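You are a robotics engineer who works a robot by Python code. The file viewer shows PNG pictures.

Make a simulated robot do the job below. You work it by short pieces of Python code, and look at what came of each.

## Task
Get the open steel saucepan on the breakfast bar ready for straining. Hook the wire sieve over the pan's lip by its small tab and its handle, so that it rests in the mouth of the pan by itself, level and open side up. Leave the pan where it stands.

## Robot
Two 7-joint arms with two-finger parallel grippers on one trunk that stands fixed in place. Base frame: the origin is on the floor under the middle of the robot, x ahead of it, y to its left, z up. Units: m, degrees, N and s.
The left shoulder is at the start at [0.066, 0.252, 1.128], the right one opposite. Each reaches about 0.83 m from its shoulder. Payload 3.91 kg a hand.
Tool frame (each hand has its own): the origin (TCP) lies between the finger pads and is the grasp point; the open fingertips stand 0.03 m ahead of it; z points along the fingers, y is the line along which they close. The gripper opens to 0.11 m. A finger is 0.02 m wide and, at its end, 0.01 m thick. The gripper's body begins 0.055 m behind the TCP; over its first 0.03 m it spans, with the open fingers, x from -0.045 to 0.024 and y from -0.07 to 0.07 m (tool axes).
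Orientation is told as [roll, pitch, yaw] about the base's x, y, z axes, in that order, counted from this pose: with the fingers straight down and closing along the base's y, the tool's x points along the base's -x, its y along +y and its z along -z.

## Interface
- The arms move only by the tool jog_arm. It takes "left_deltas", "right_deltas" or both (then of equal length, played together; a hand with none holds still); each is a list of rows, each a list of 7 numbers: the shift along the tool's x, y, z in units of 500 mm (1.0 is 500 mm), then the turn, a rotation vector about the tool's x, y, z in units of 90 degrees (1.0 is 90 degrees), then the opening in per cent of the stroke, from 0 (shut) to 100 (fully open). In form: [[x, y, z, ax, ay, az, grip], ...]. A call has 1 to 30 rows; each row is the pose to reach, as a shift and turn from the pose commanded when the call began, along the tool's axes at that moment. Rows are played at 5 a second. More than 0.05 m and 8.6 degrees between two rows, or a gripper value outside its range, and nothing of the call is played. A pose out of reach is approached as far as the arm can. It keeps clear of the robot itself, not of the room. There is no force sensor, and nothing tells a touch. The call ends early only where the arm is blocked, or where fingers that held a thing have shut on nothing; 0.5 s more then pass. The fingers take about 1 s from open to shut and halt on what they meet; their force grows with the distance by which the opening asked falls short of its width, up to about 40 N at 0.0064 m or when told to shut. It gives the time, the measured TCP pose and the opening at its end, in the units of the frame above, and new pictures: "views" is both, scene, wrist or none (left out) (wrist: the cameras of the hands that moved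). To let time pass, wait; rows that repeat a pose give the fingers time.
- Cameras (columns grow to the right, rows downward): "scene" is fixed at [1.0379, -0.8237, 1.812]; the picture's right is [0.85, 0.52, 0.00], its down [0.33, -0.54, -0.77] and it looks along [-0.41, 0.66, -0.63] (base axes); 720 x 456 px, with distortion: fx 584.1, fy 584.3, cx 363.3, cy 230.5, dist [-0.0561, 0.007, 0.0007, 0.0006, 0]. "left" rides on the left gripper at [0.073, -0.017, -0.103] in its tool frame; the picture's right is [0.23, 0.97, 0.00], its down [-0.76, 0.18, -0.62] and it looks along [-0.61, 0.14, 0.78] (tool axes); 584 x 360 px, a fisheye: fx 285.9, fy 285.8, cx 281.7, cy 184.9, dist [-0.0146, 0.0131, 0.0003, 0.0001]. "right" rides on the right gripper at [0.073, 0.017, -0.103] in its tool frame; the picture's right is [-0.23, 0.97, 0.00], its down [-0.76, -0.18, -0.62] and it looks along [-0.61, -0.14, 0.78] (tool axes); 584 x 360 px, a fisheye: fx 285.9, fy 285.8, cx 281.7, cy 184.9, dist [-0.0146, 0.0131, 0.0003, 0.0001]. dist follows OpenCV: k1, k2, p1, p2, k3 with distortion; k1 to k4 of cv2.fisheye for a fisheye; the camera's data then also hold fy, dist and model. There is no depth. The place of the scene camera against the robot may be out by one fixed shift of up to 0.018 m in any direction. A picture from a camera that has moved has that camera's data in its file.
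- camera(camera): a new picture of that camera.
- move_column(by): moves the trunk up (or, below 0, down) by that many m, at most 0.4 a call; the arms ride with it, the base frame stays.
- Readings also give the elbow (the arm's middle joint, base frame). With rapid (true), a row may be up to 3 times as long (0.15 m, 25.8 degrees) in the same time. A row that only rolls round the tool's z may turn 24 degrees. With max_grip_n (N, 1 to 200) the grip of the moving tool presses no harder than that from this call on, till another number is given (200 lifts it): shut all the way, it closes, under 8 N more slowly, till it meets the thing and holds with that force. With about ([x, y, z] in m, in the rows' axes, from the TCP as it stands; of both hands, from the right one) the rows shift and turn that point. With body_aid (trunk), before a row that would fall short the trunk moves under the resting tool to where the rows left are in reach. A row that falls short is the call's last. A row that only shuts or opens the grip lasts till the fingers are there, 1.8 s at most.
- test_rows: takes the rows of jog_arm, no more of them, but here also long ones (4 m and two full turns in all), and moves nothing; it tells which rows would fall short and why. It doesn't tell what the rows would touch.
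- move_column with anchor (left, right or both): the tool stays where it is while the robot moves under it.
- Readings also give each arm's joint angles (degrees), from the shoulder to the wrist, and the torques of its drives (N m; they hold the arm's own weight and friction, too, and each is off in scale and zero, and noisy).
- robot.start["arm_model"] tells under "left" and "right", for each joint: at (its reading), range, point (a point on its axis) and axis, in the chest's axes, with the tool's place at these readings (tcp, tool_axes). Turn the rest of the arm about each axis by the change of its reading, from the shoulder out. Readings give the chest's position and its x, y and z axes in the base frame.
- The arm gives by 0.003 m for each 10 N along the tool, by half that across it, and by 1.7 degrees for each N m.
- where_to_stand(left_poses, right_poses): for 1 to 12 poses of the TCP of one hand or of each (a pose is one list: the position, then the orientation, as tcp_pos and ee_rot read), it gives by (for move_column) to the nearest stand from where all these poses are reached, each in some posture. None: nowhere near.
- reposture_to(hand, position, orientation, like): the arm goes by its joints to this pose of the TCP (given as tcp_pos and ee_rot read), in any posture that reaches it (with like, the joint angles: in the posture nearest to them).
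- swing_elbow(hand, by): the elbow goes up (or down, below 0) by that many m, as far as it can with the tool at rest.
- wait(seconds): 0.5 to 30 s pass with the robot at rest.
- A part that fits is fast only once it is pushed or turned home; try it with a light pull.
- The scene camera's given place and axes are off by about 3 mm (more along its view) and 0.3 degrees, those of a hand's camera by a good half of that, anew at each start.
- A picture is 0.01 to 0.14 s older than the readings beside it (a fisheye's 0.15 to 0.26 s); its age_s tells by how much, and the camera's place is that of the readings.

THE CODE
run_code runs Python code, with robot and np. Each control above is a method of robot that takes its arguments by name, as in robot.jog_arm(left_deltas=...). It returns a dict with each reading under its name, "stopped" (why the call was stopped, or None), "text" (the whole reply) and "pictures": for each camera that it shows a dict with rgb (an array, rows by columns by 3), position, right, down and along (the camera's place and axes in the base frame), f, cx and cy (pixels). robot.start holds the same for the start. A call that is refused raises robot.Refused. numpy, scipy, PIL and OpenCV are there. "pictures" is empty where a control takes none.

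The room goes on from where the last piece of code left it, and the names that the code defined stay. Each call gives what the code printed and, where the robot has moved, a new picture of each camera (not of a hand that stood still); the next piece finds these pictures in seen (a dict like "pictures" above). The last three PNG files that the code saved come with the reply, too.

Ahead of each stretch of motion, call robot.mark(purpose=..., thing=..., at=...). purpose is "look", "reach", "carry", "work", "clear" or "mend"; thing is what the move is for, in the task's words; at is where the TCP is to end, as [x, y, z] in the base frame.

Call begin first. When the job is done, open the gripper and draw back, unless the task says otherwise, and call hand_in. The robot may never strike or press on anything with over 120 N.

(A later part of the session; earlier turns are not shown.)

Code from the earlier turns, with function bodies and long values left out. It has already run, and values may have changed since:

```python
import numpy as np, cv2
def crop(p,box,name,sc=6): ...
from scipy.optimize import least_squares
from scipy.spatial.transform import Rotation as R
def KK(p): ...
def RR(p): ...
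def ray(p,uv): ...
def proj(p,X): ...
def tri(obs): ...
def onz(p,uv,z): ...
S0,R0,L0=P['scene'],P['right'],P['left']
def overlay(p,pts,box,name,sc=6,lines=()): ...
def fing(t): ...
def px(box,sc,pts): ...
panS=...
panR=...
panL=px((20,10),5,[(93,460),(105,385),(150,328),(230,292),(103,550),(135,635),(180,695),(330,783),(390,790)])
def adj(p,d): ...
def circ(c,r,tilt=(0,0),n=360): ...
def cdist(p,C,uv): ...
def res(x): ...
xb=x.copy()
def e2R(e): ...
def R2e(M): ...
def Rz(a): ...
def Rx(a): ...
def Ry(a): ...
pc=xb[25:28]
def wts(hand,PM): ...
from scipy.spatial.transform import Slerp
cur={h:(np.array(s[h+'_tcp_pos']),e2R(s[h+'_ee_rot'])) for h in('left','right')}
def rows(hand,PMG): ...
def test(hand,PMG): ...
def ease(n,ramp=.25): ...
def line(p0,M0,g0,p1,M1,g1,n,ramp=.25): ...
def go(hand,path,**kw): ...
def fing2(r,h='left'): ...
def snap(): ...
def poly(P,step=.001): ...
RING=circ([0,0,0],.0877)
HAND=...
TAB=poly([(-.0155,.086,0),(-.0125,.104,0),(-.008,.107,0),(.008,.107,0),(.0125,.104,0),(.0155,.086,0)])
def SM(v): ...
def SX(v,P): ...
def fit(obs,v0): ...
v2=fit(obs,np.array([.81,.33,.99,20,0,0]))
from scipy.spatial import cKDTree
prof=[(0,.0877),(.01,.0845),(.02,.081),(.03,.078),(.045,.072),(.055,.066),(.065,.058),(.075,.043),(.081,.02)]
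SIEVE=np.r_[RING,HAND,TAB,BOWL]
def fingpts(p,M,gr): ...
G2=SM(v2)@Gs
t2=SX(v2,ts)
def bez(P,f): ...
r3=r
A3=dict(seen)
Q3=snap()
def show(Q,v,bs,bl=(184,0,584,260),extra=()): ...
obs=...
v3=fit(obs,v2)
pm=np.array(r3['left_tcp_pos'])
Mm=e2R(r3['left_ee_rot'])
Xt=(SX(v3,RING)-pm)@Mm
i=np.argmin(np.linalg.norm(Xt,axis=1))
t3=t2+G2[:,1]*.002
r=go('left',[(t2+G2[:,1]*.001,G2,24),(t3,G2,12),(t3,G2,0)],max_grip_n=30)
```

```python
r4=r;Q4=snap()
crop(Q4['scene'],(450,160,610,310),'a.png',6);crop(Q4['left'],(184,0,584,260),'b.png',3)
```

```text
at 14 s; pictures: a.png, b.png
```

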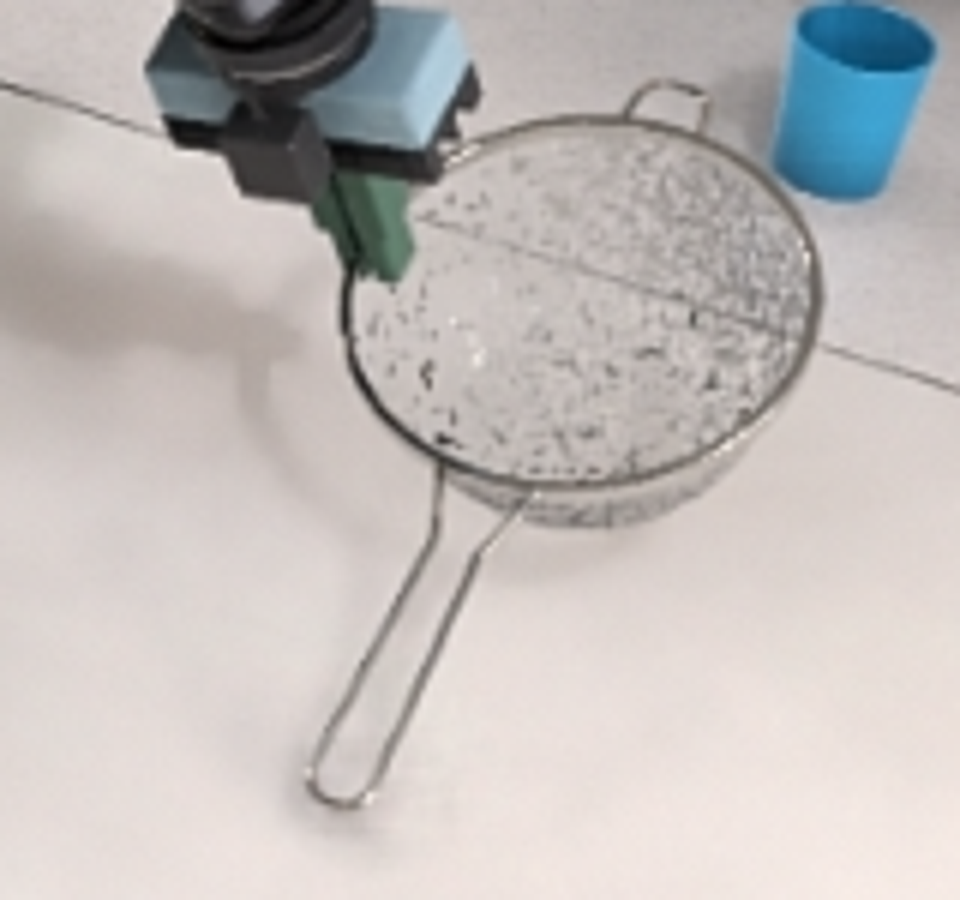

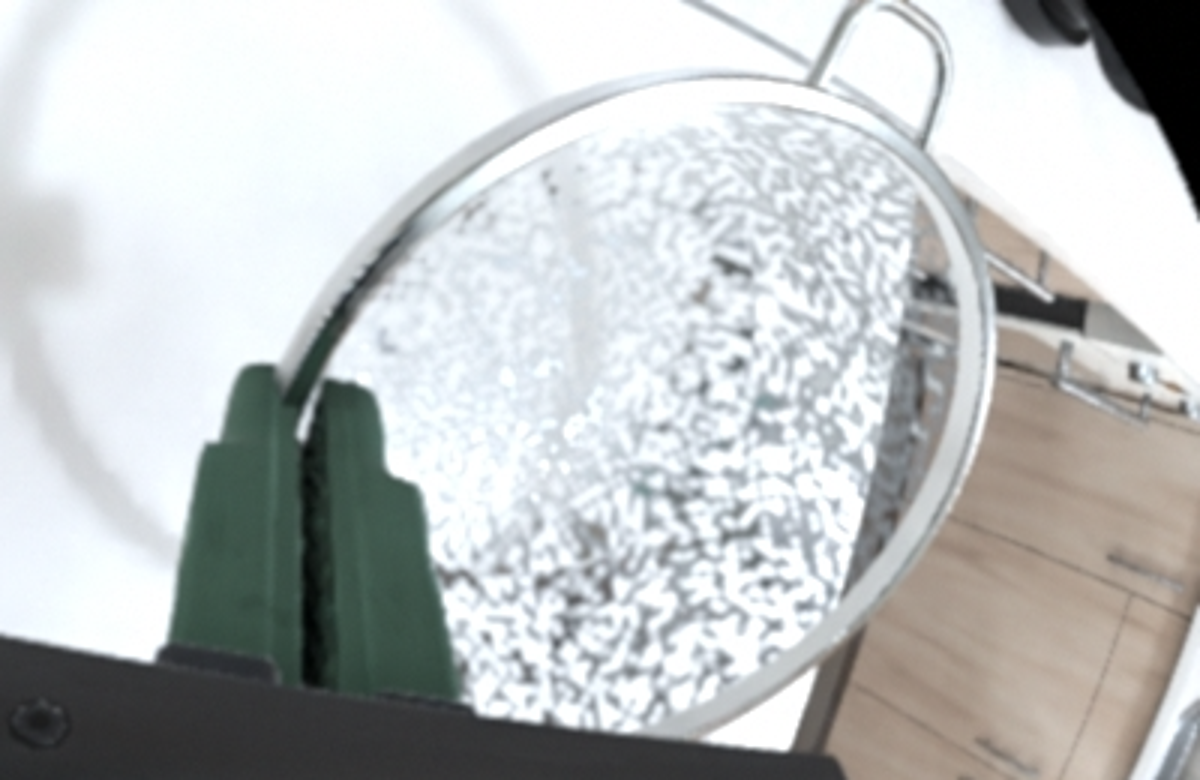

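```python
obs=[(Q4['scene'],RING,px((450,160),6,[(349,280),(470,145),(560,120),(630,122),(702,142),(770,188),(808,250),(816,300),(795,370),(730,440),(640,478),(540,484),(445,460),(385,415),(350,350)]),.5),
(Q4['scene'],HAND,px((450,160),6,[(439,500),(402,600),(350,695),(312,772),(338,804),(382,775),(420,690),(465,582),(503,530)]),.5),
(Q4['scene'],TAB,px((450,160),6,[(635,100),(682,86),(705,118)]),.7),
(Q4['left'],RING,px((184,0),3,[(292,385),(335,310),(410,222),(500,148),(600,98),(700,76),(800,85),(880,118),(950,190),(988,300),(982,420),(940,525),(870,615),(790,685),(715,730)]),1.5),
(Q4['left'],TAB,px((184,0),3,[(832,48),(915,18),(938,100)]),1)]
v4=fit(obs,v3)
def inhand(v,r):
    pm=np.array(r['left_tcp_pos']);Mm=e2R(r['left_ee_rot'])
    ts=SM(v).T@(pm-v[:3]);Gs=SM(v).T@Mm
    print('tcp in sieve',ts,R2e(Gs),'tips',ts+Gs@[.01,0,.03],ts+Gs@[-.01,0,.03]);return ts,Gs
ts4,Gs4=inhand(v4,r4);print('lowest',SX(v4,SIEVE)[:,2].min())
rot=-70;D=Rz(rot)
p0,M0=cur['left'];M1=D@Gs4;hov=pc+[0,0,.095]+D@ts4
CP=[p0,p0+[-.02,-.01,.13],hov+[.05,.12,.035],hov]
path=[]
sl=Slerp([0,1],R.from_matrix([M0,Gs4]))
def ss(a,b,f): u=np.clip((f-a)/(b-a),0,1);return u*u*(3-2*u)
for f in ease(20,.3):
    path.append((bez(CP,f),Rz(rot*ss(.1,1,f))@sl(ss(0,.6,f)).as_matrix(),0))
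PAN=np.concatenate([circ(pc-[0,0,d],.0873 if d==0 else .082,n=120) for d in np.linspace(0,.09,10)]+[poly([(.6,-.117,.99),(.757,-.191,1.025)])])
kp=cKDTree(PAN)
def sievepts(p,M,ts,Gs): return p+(SIEVE-ts)@Gs@M.T
for p,M,_ in path:
    X=sievepts(p,M,ts4,Gs4);print(p,R2e(M),round(X[:,2].min(),3),round(kp.query(X)[0].min(),3))
print(test('left',path))
```

```text
fit [ 0.8162  0.298   1.0094 21.2319 -7.4095 -0.0723] sd [0.0003 0.0003 0.0004 0.2494 0.3639 0.1667] rms 0.6226189821364776
tcp in sieve [-0.0844 -0.0002  0.0151] [  8.4818   0.2034 -90.5215] tips [-0.0798  0.0099 -0.0145] [-0.08   -0.0101 -0.0146]
lowest 0.9236848813410249
[0.7299 0.2974 1.0185] [ 15.8153  21.3824 -90.6532] 0.929 0.251
[0.7286 0.2966 1.0253] [ 15.7819  21.2913 -90.6588] 0.936 0.25
[0.7258 0.2946 1.036 ] [ 15.6435  20.9126 -90.6816] 0.946 0.246
[0.7207 0.2905 1.0499] [ 15.2969  19.9578 -90.7345] 0.96 0.236
[0.7123 0.283  1.066 ] [ 14.6406  18.1271 -91.4133] 0.976 0.219
[0.6994 0.2708 1.083 ] [ 13.6149  15.2128 -94.004 ] 0.992 0.19
[0.6828 0.254  1.0984] [ 12.35    11.5503 -98.6478] 1.006 0.151
[0.6639 0.2342 1.1106] [  11.0717    7.8022 -104.7612] 1.017 0.115
[0.6433 0.2117 1.1199] [   9.9153    4.3992 -111.9409] 1.025 0.095
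[0.6217 0.1871 1.1265] [   9.0191    1.7704 -119.8149] 1.031 0.103
[0.5997 0.1607 1.1305] [   8.5297    0.3427 -128.0294] 1.034 0.107
[0.5778 0.1332 1.1323] [   8.4818    0.2034 -136.2011] 1.036 0.071
[0.5566 0.1049 1.1319] [   8.4818    0.2034 -143.8367] 1.036 0.044
[0.5367 0.0764 1.1296] [   8.4818    0.2034 -150.5064] 1.033 0.031
[0.5201 0.0504 1.1259] [   8.4818    0.2034 -155.4133] 1.03 0.027
[0.508  0.0296 1.1219] [   8.4818    0.2034 -158.3359] 1.026 0.029
[0.4998 0.0137 1.1183] [   8.4818    0.2034 -159.807 ] 1.022 0.033
[0.4945 0.0027 1.1155] [   8.4818    0.2034 -160.3771] 1.019 0.038
[ 0.4917 -0.0038  1.1137] [   8.4818    0.2034 -160.5124] 1.018 0.041
[ 0.4907 -0.006   1.113 ] [   8.4818    0.2034 -160.5215] 1.017 0.042
every row is in reach
at 14 s; pictures: scene
```

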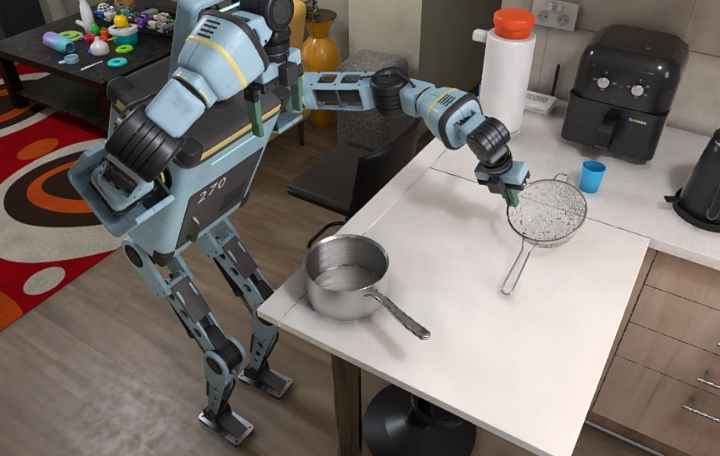

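```python
CP=[p0,p0+[-.02,-.01,.13],hov+[.04,.10,.06],hov]
path=[(bez(CP,f),Rz(rot*ss(.1,1,f))@sl(ss(0,.6,f)).as_matrix(),0) for f in ease(22,.3)]
t_=test('left',path);print(t_,min(kp.query(sievepts(p,M,ts4,Gs4))[0].min() for p,M,_ in path))
if 'every row' in t_:
    robot.mark(purpose='carry',thing='wire sieve',at=[float(v) for v in pc+[0,0,.014]+D@ts4])
    r=go('left',path);r5=r;Q5=snap()
    pm=np.array(r['left_tcp_pos']);Mm=e2R(r['left_ee_rot'])
    W=lambda P:pm+(P-ts4)@Gs4@Mm.T
    ov=[W(RING[::4]),W(HAND[::4]),W(TAB[::3]),circ(pc,.0873,n=90)]
    overlay(Q5['scene'],ov,(220,160,440,340),'a.png',5)
    overlay(Q5['left'],ov,(184,0,584,260),'b.png',3)
    overlay(adj(Q5['right'],xb[6:12]),ov,(180,30,420,250),'c.png',4)
```

```text
every row is in reach 0.03575326021609096
clock: 18.3
left_tcp_pos: [0.4922, -0.0063, 1.113]
left_ee_rot: [8.5, 0.2, -160.2]
left_gripper_width: 0.0028
left_joint angles: [136.2, 14.0, -85.0, 86.8, 106.9, -91.7, -85.1]
left_joint torques: [18.54, 2.65, 8.31, -2.81, -0.08, 0.33, 0.0]
left_elbow: [0.3756, 0.3032, 1.239]
right_tcp_pos: [0.3594, -0.0688, 1.3002]
right_ee_rot: [0.1, 0.0, 0.0]
right_gripper_width: 0.11
right_joint angles: [157.4, 19.2, -74.6, 88.4, -49.0, 115.1, -95.9]
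right_joint torques: [8.56, 1.47, 4.27, -5.19, 0.09, 0.02, -0.07]
right_elbow: [0.3101, -0.3364, 1.3441]
left joints allow a turn about the tool's z of: [80.0, -280.0]
trunk travel left (down, up): [-0.392, 0.122]
chest position: [0.0474, 0.0004, 1.1387]
chest axes: [[0.8872, 0.0, -0.4613], [0.0, 1.0, 0.0], [0.4613, 0.0, 0.8872]]
aim [ 0.4907 -0.006   1.113 ] [   8.4818    0.2034 -160.5215]
at 18 s; pictures: scene, left, a.png, b.png, c.png
```

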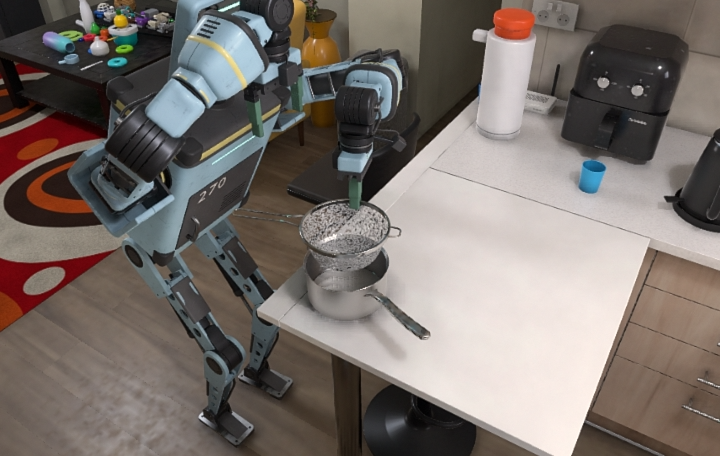

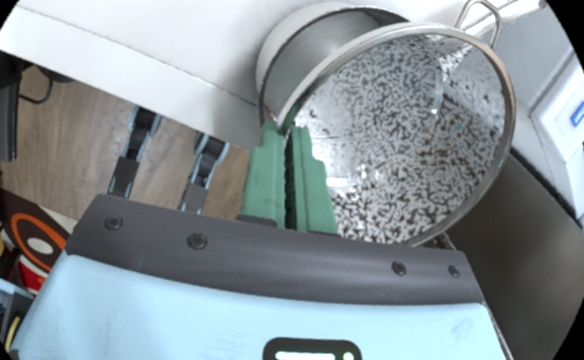

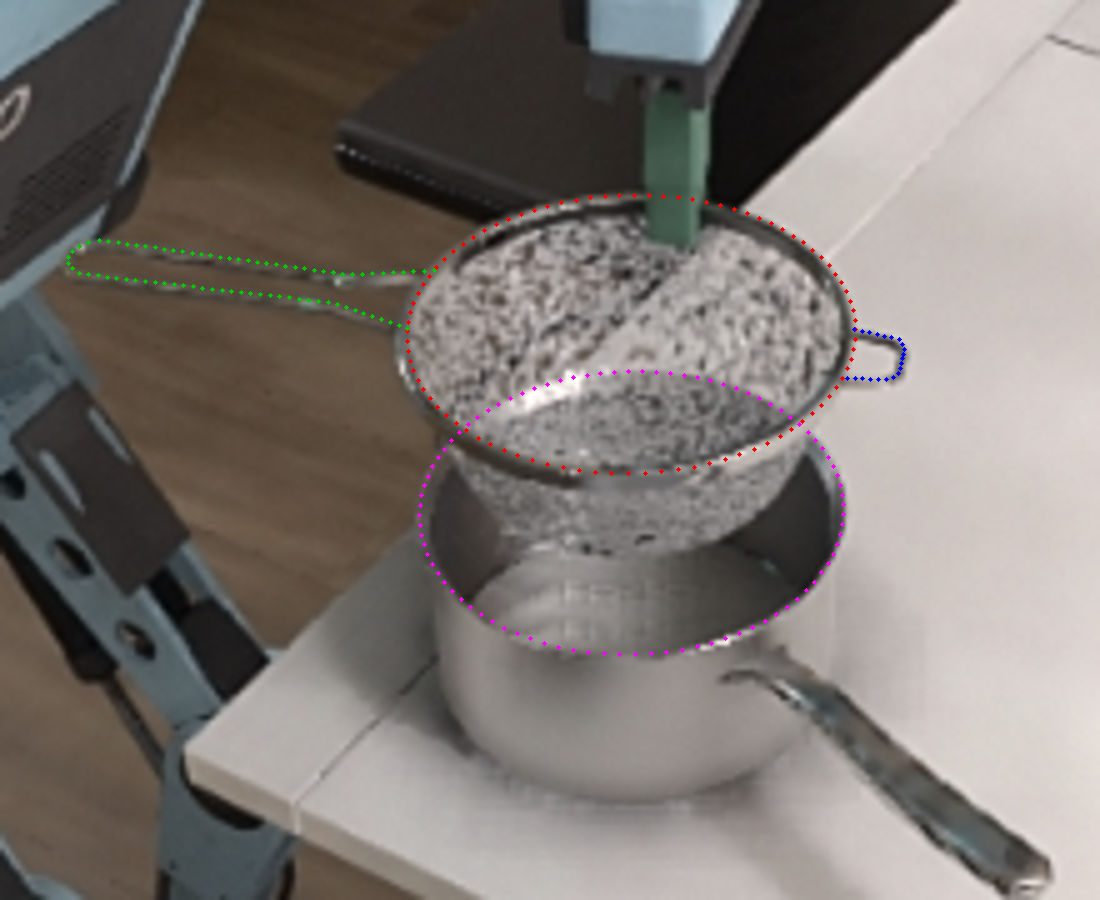

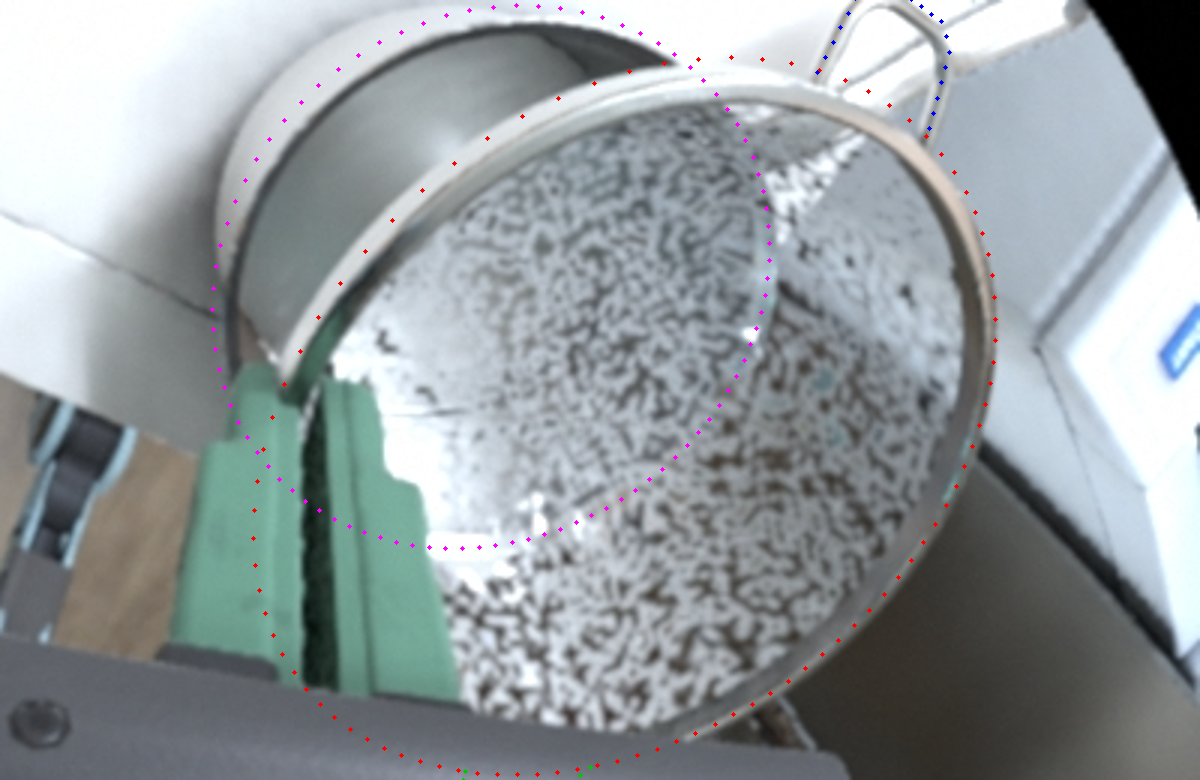

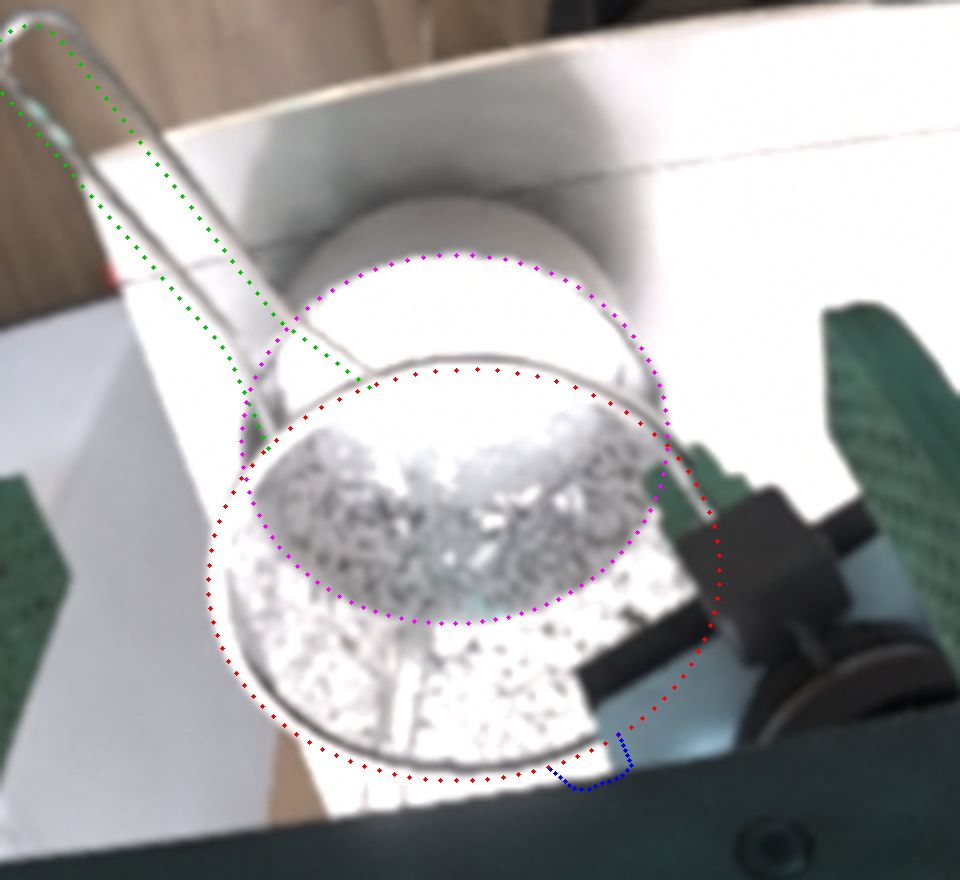

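```python
R5=adj(Q5['right'],xb[6:12])
obs=[(Q5['scene'],RING,px((220,160),5,[(402,350),(412,303),(455,256),(530,215),(610,199),(740,213),(810,255),(848,315),(838,380),(790,430),(710,465),(620,477),(520,462),(440,420)]),.6),
(Q5['scene'],HAND,px((220,160),5,[(390,279),(270,270),(160,254),(150,289),(310,305),(370,319)]),.6),
(Q5['scene'],TAB,px((220,160),5,[(875,337),(902,360),(870,380)]),.7),
(R5,RING,px((180,30),4,[(400,366),(470,357),(560,368),(640,407),(700,490),(580,742),(480,767),(380,756),(290,715),(240,655)]),.8),
(R5,HAND,px((180,30),4,[(335,345),(215,205),(115,72),(40,16),(55,132),(160,243),(225,320)]),.8),
(Q5['left'],RING,px((184,0),3,[(295,385),(337,312),(412,224),(502,149),(600,99),(700,77),(800,86),(880,119),(950,190),(988,300),(982,420),(940,525),(870,615),(790,685),(715,730)]),1.5),
(Q5['left'],TAB,px((184,0),3,[(832,48),(915,18),(938,100)]),1)]
v5=fit(obs,np.r_[pc+[0,0,.095],0,0,-70])
print('cam now',Q5['left']['position'],'at reading',pm+Mm@[.073,-.017,-.103],'at aim',cur['left'][0]+cur['left'][1]@[.073,-.017,-.103])
print('r4',Q4['left']['position'],np.array(r4['left_tcp_pos'])+e2R(r4['left_ee_rot'])@[.073,-.017,-.103])
print(Q5['right']['position'],R0['position'])
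overlay(Q5['left'],[circ(pc,.0873,n=90)],(240,0,470,200),'a.png',5)
crop(Q5['left'],(240,0,470,200),'b.png',5)
```

```text
fit [  0.5189  -0.0864   1.0957   1.0118   0.1403 -70.7423] sd [0.0002 0.0002 0.0003 0.1598 0.2668 0.1363] rms 1.5698937839251497
cam now [0.548  0.0481 1.2131] at reading [0.5497 0.0485 1.2126] at aim [0.5486 0.0484 1.2127]
r4 [0.6864 0.3315 1.1281] [0.6867 0.3302 1.1279]
[ 0.2858 -0.0513  1.4032] [ 0.2857 -0.0513  1.4032]
at 18 s; pictures: a.png, b.png
```

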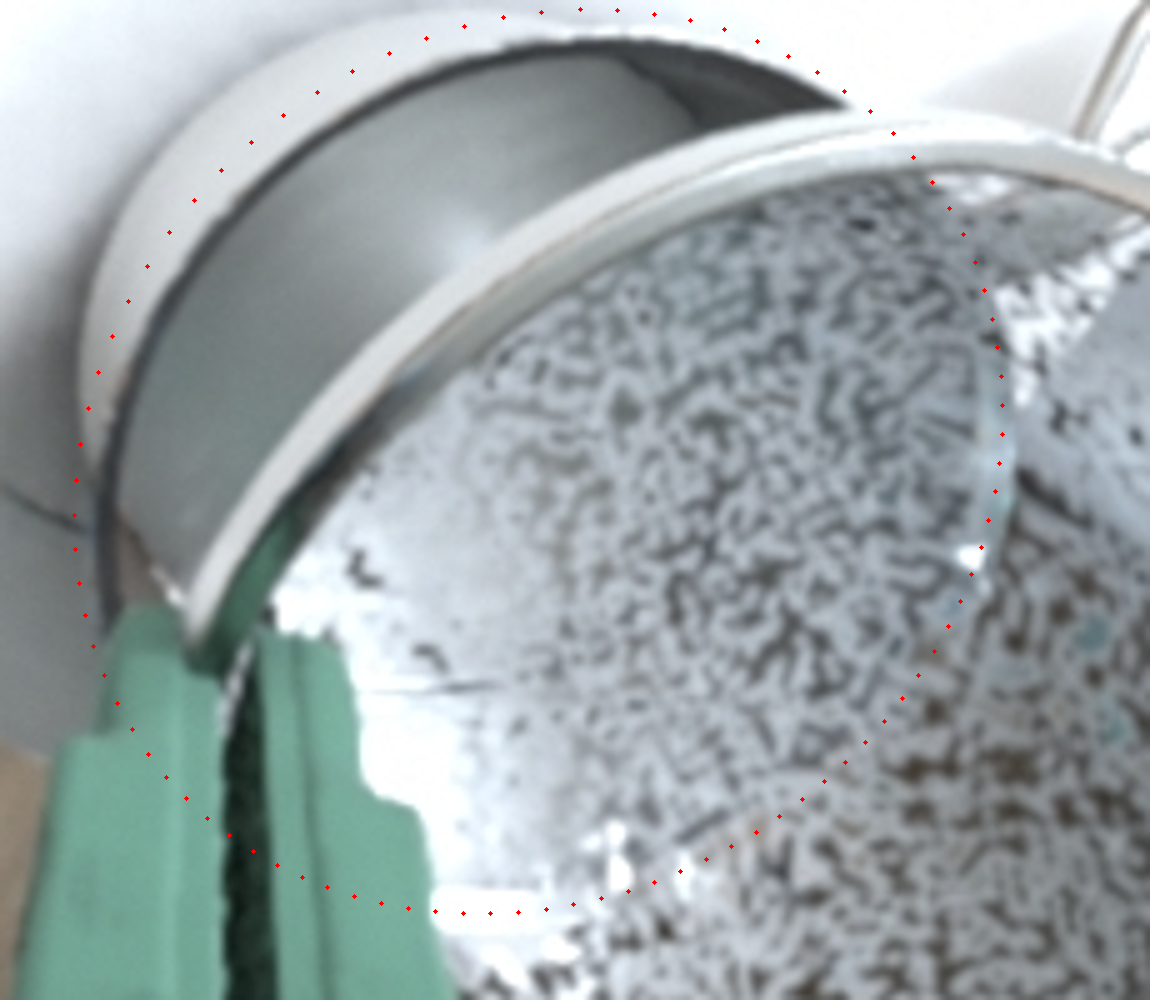

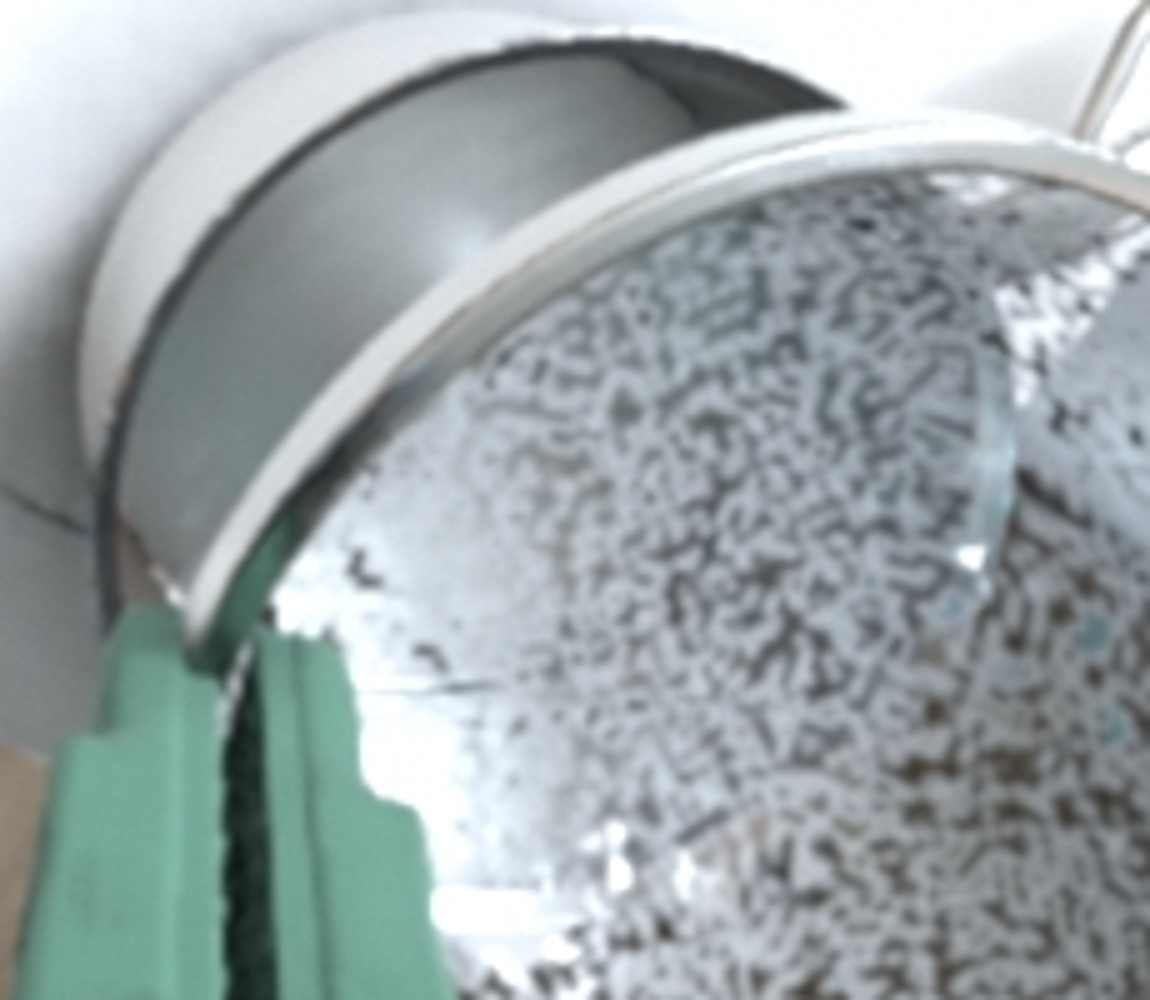

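```python
panL5=px((240,0),5,[(97,570),(103,460),(130,365),(175,275),(240,192),(320,125),(420,72),(520,44),(620,37),(720,52),(800,80),(995,300),(1015,400),(1016,480),(995,570),(900,725),(750,848),(620,905),(500,927)])
def res2(x):
    Sx,Rx_,Lx=adj(Q5['scene'],x[:6]),adj(R5,x[6:12]),adj(Q5['left'],x[12:18])
    cams={id(Q5['scene']):Sx,id(R5):Rx_,id(Q5['left']):Lx}
    pan=circ(x[18:21],x[21]);v=x[22:28];k=x[28]
    return np.r_[x[:3]/.002,x[3:6]/.002,x[6:9]/.0015,x[9:12]/.003,x[12:15]/.0015,x[15:18]/.004,
      cdist(Sx,pan,panS)/.5,cdist(Rx_,pan,panR)/.7,cdist(Lx,pan,panL5)/.8,cdist(adj(L0,xb[12:18]),pan,panL)/1.,
      np.concatenate([cdist(cams[id(p)],SX(v,M*k),uv)/sg for p,M,uv,sg in obs])]
o=least_squares(res2,np.r_[np.zeros(18),pc,.0873,v5,1],x_scale=[.01]*25+[3]*3+[.05]);x=o.x
print(np.sqrt(np.mean(o.fun**2)));print(x[:18].reshape(3,6));print('pan',x[18:22],'sieve',x[22:]);print('rel',x[22:25]-x[18:21])
x5=x.copy()
```

```text
0.7275386874060502
[[-0.0003  0.0008 -0.0011 -0.0017  0.0002 -0.0005]
 [-0.0006 -0.0017  0.0022 -0.001   0.0004  0.0009]
 [ 0.0013  0.0017 -0.0017  0.004  -0.0021 -0.0023]]
pan [ 0.5203 -0.087   1.0017  0.0872] sieve [  0.5206  -0.0861   1.0936   0.5243  -0.4377 -70.0701   1.0011]
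rel [0.0002 0.0009 0.0918]
at 18 s; pictures: none, as the robot has not moved
```

```python
p0,M0=cur['left'];e=p0+[-.0002,-.0008,-.075]
robot.mark(purpose='carry',thing='wire sieve',at=[float(v) for v in e])
path=[(p0+(e-p0)*f,M0,0) for f in(.07,.22,.42,.62,.77,.88,.95,.985,1)]
r=go('left',path);r6=r;Q6=snap()
crop(Q6['scene'],(220,170,440,340),'a.png',5)
crop(Q6['left'],(184,0,584,260),'b.png',3)
crop(Q6['right'],(180,20,400,220),'c.png',5)
```

```text
clock: 20.3
left_tcp_pos: [0.4919, -0.008, 1.0374]
left_ee_rot: [8.7, 0.2, -159.9]
left_gripper_width: 0.0028
left_joint angles: [130.0, 15.5, -89.2, 92.6, 100.9, -85.0, -82.5]
left_joint torques: [17.79, 1.08, 7.68, -0.81, 0.18, 0.2, -0.28]
left_elbow: [0.3864, 0.3121, 1.2008]
right_tcp_pos: [0.3595, -0.0688, 1.3002]
right_ee_rot: [0.1, 0.0, 0.0]
right_gripper_width: 0.11
right_joint angles: [157.3, 19.2, -74.6, 88.4, -49.0, 115.1, -95.9]
right_joint torques: [8.36, 1.64, 3.96, -5.26, 0.05, -0.01, -0.11]
right_elbow: [0.3101, -0.3364, 1.3441]
left joints allow a turn about the tool's z of: [90.0, -290.0]
trunk travel left (down, up): [-0.392, 0.122]
chest position: [0.0486, 0.0004, 1.1379]
chest axes: [[0.8873, 0.0, -0.4612], [0.0, 1.0, 0.0], [0.4612, 0.0, 0.8873]]
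aim [ 0.4905 -0.0068  1.038 ] [   8.4818    0.2034 -160.5215]
at 20 s; pictures: scene, left, a.png, b.png, c.png
```

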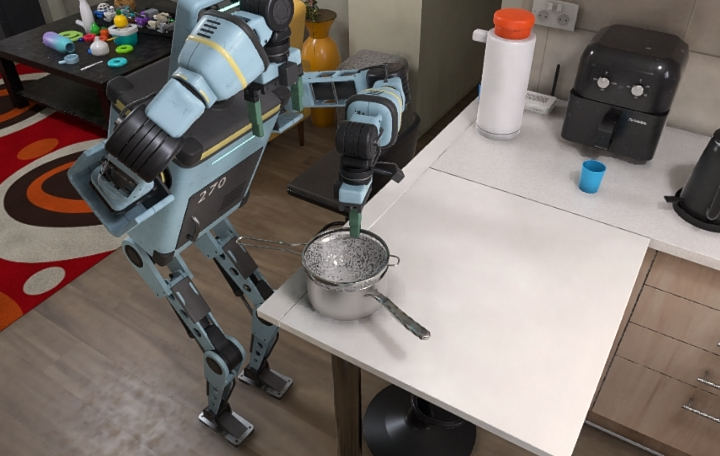

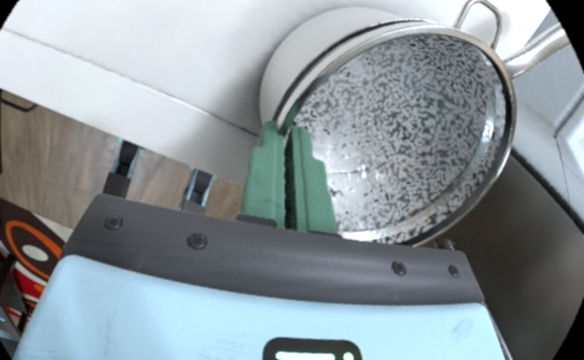

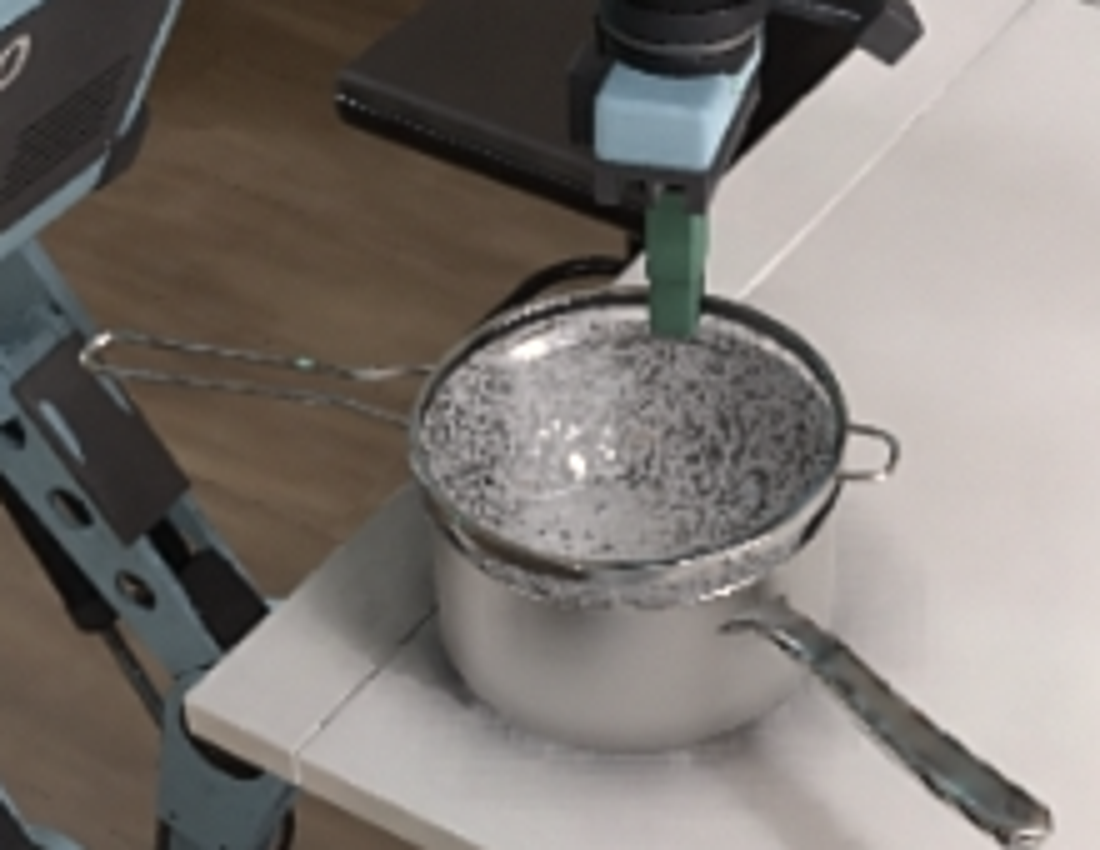

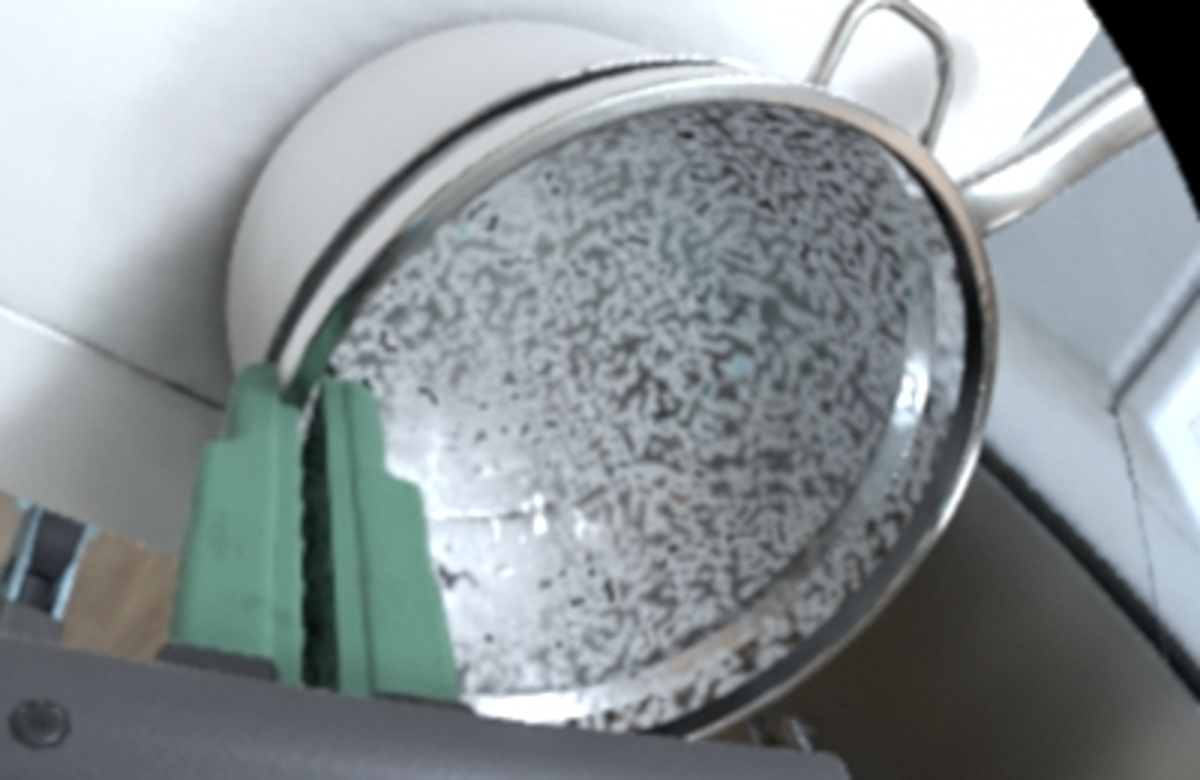

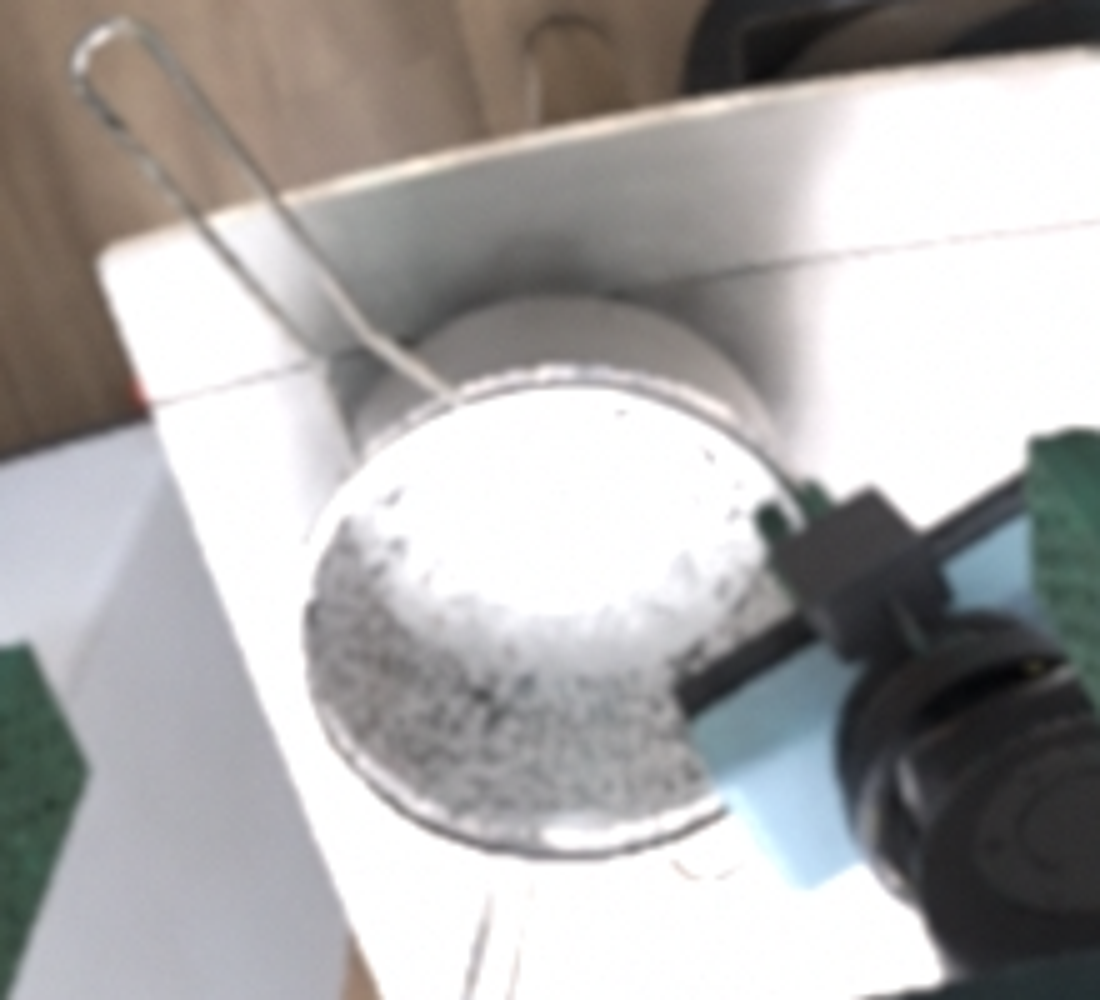

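```python
S6=adj(Q6['scene'],x5[:6]);R6=adj(adj(Q6['right'],xb[6:12]),x5[6:12]);L6=adj(Q6['left'],x5[12:18])
obs6=[(S6,RING,px((220,170),5,[(413,440),(425,390),(470,340),(540,307),(610,293),(740,306),(805,348),(840,410),(832,470),(785,522),(710,555),(620,566),(520,548),(445,505)]),.6),
(S6,HAND,px((220,170),5,[(390,372),(303,362),(160,346),(87,356),(150,378),(310,396),(380,412)]),.6),
(S6,TAB,px((220,170),5,[(868,430),(893,452),(862,476)]),.7),
(R6,RING,px((180,20),5,[(560,383),(660,396),(740,442),(680,833),(560,854),(440,823),(355,757),(308,650)]),.8),
(R6,HAND,px((180,20),5,[(415,372),(290,220),(190,95),(115,22),(115,122),(200,225),(290,335)]),.8),
(L6,RING,px((184,0),3,[(295,385),(337,312),(412,224),(502,149),(600,99),(700,77),(800,86),(880,119),(950,190),(988,300),(982,420),(940,525),(870,615),(790,685),(715,728)]),1.5),
(L6,TAB,px((184,0),3,[(832,48),(915,18),(938,100)]),1)]
v6=fit(obs6,np.r_[pc+[0,0,.015],0,0,-70]);pc5=x5[18:21];print(v6[:3]-pc5)
ov=[circ(pc5,.0872,n=90),SX(v6,RING[::4])]
overlay(L6,ov,(184,0,584,260),'a.png',3)
a=np.hstack([S0['rgb'][270:345,290:440],Q6['scene']['rgb'][270:345,290:440]]);crop(a,(0,0,300,75),'b.png',4)
def shift(a,b,box):
    f=lambda im:cv2.cvtColor(im[box[1]:box[3],box[0]:box[2]],cv2.COLOR_RGB2GRAY).astype(np.float32)
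    return cv2.findTransformECC(f(a),f(b),np.eye(2,3,dtype=np.float32),cv2.MOTION_TRANSLATION)[1][:,2]
print('pan handle shift px',shift(S0['rgb'],Q6['scene']['rgb'],(395,305,440,345)))
```

```text
fit [  0.5206  -0.0859   1.0196   0.3257  -1.1016 -69.2241] sd [0.0003 0.0002 0.0003 0.1746 0.2912 0.1412] rms 1.1446537813613513
[0.0003 0.0012 0.0178]
pan handle shift px [0.0198 0.0256]
at 20 s; pictures: a.png, b.png
```

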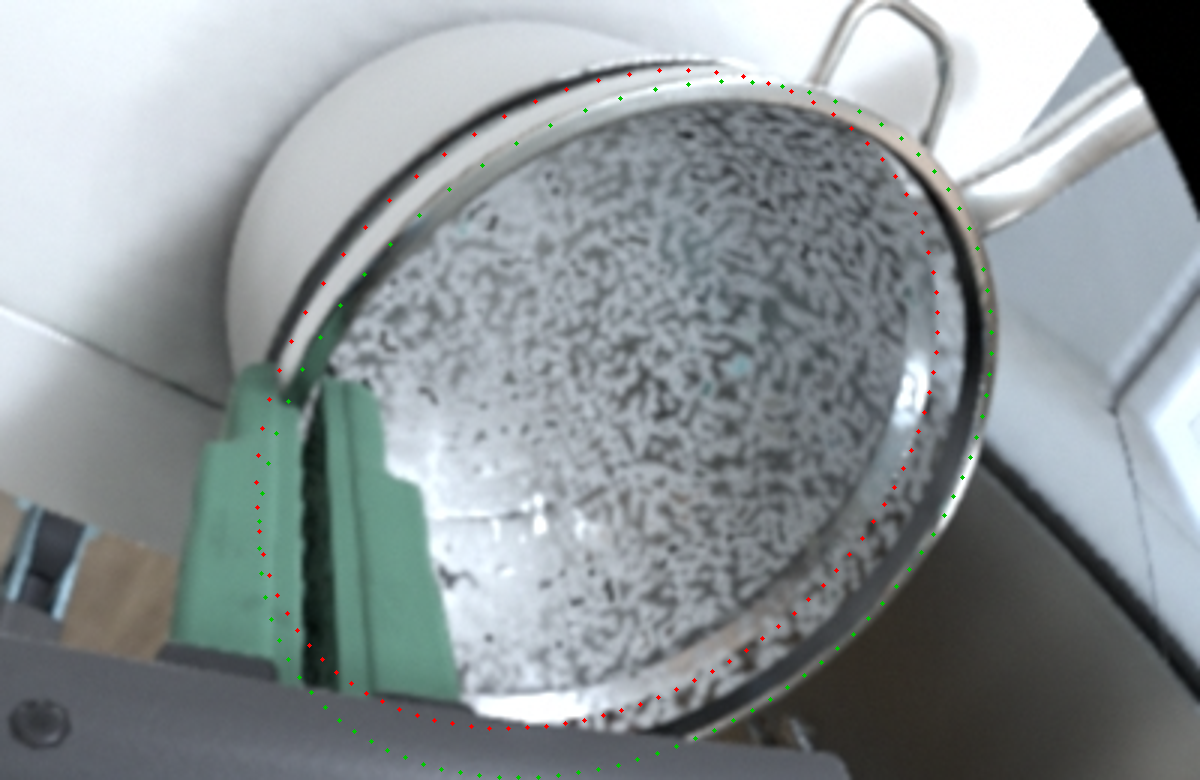

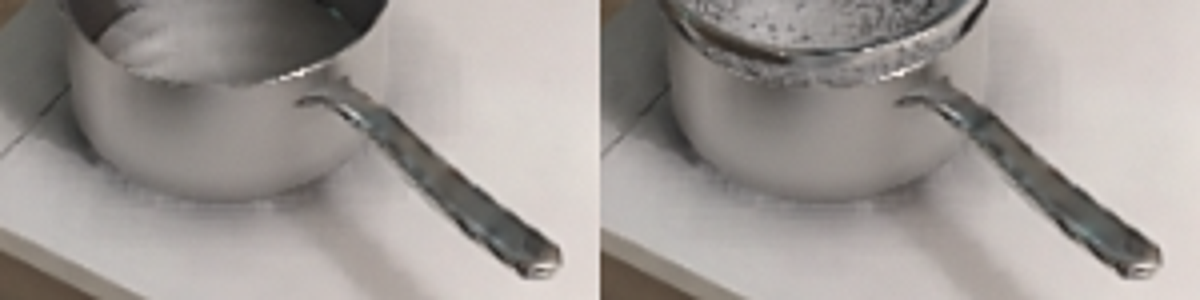

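```python
p0,M0=cur['left']
robot.mark(purpose='clear',thing='wire sieve',at=[float(v) for v in p0])
r=go('left',[(p0,M0,12),(p0,M0,30)]);r7=r
```

```text
clock: 21.3
left_tcp_pos: [0.4911, -0.0076, 1.0365]
left_ee_rot: [8.6, 0.2, -160.7]
left_gripper_width: 0.0329
left_joint angles: [129.8, 15.5, -89.2, 92.5, 100.8, -85.0, -83.1]
left_joint torques: [18.89, 2.21, 8.35, -2.07, -0.14, 0.17, 0.05]
left_elbow: [0.3846, 0.3124, 1.2005]
right_tcp_pos: [0.3592, -0.0689, 1.3003]
right_ee_rot: [0.1, 0.0, 0.0]
right_gripper_width: 0.11
right_joint angles: [157.3, 19.2, -74.6, 88.4, -49.0, 115.1, -95.9]
right_joint torques: [8.77, 1.81, 4.33, -5.35, 0.04, 0.02, -0.06]
right_elbow: [0.3101, -0.3364, 1.3441]
left joints allow a turn about the tool's z of: [90.0, -290.0]
trunk travel left (down, up): [-0.392, 0.122]
chest position: [0.0484, 0.0004, 1.1379]
chest axes: [[0.8874, 0.0, -0.461], [0.0, 1.0, 0.0], [0.461, 0.0, 0.8874]]
aim [ 0.4905 -0.0068  1.038 ] [   8.4818    0.2034 -160.5215]
at 21 s; pictures: scene, left
```

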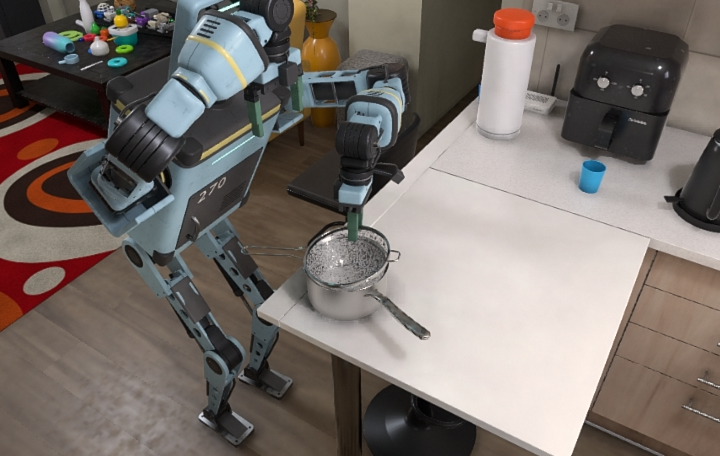

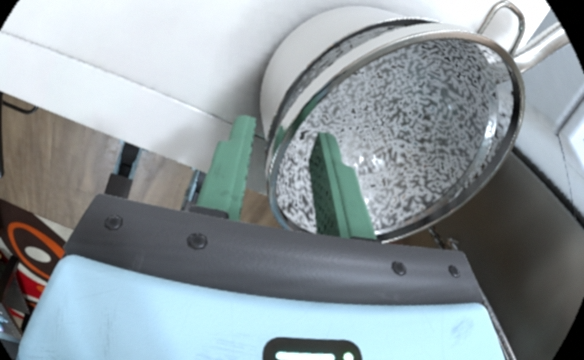

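```python
Q7=snap()
crop(Q7['scene'],(220,170,440,340),'a.png',5)
crop(Q7['left'],(184,0,584,260),'b.png',3)
crop(Q7['right'],(180,20,400,220),'c.png',5)
```

```text
at 21 s; pictures: a.png, b.png, c.png
```

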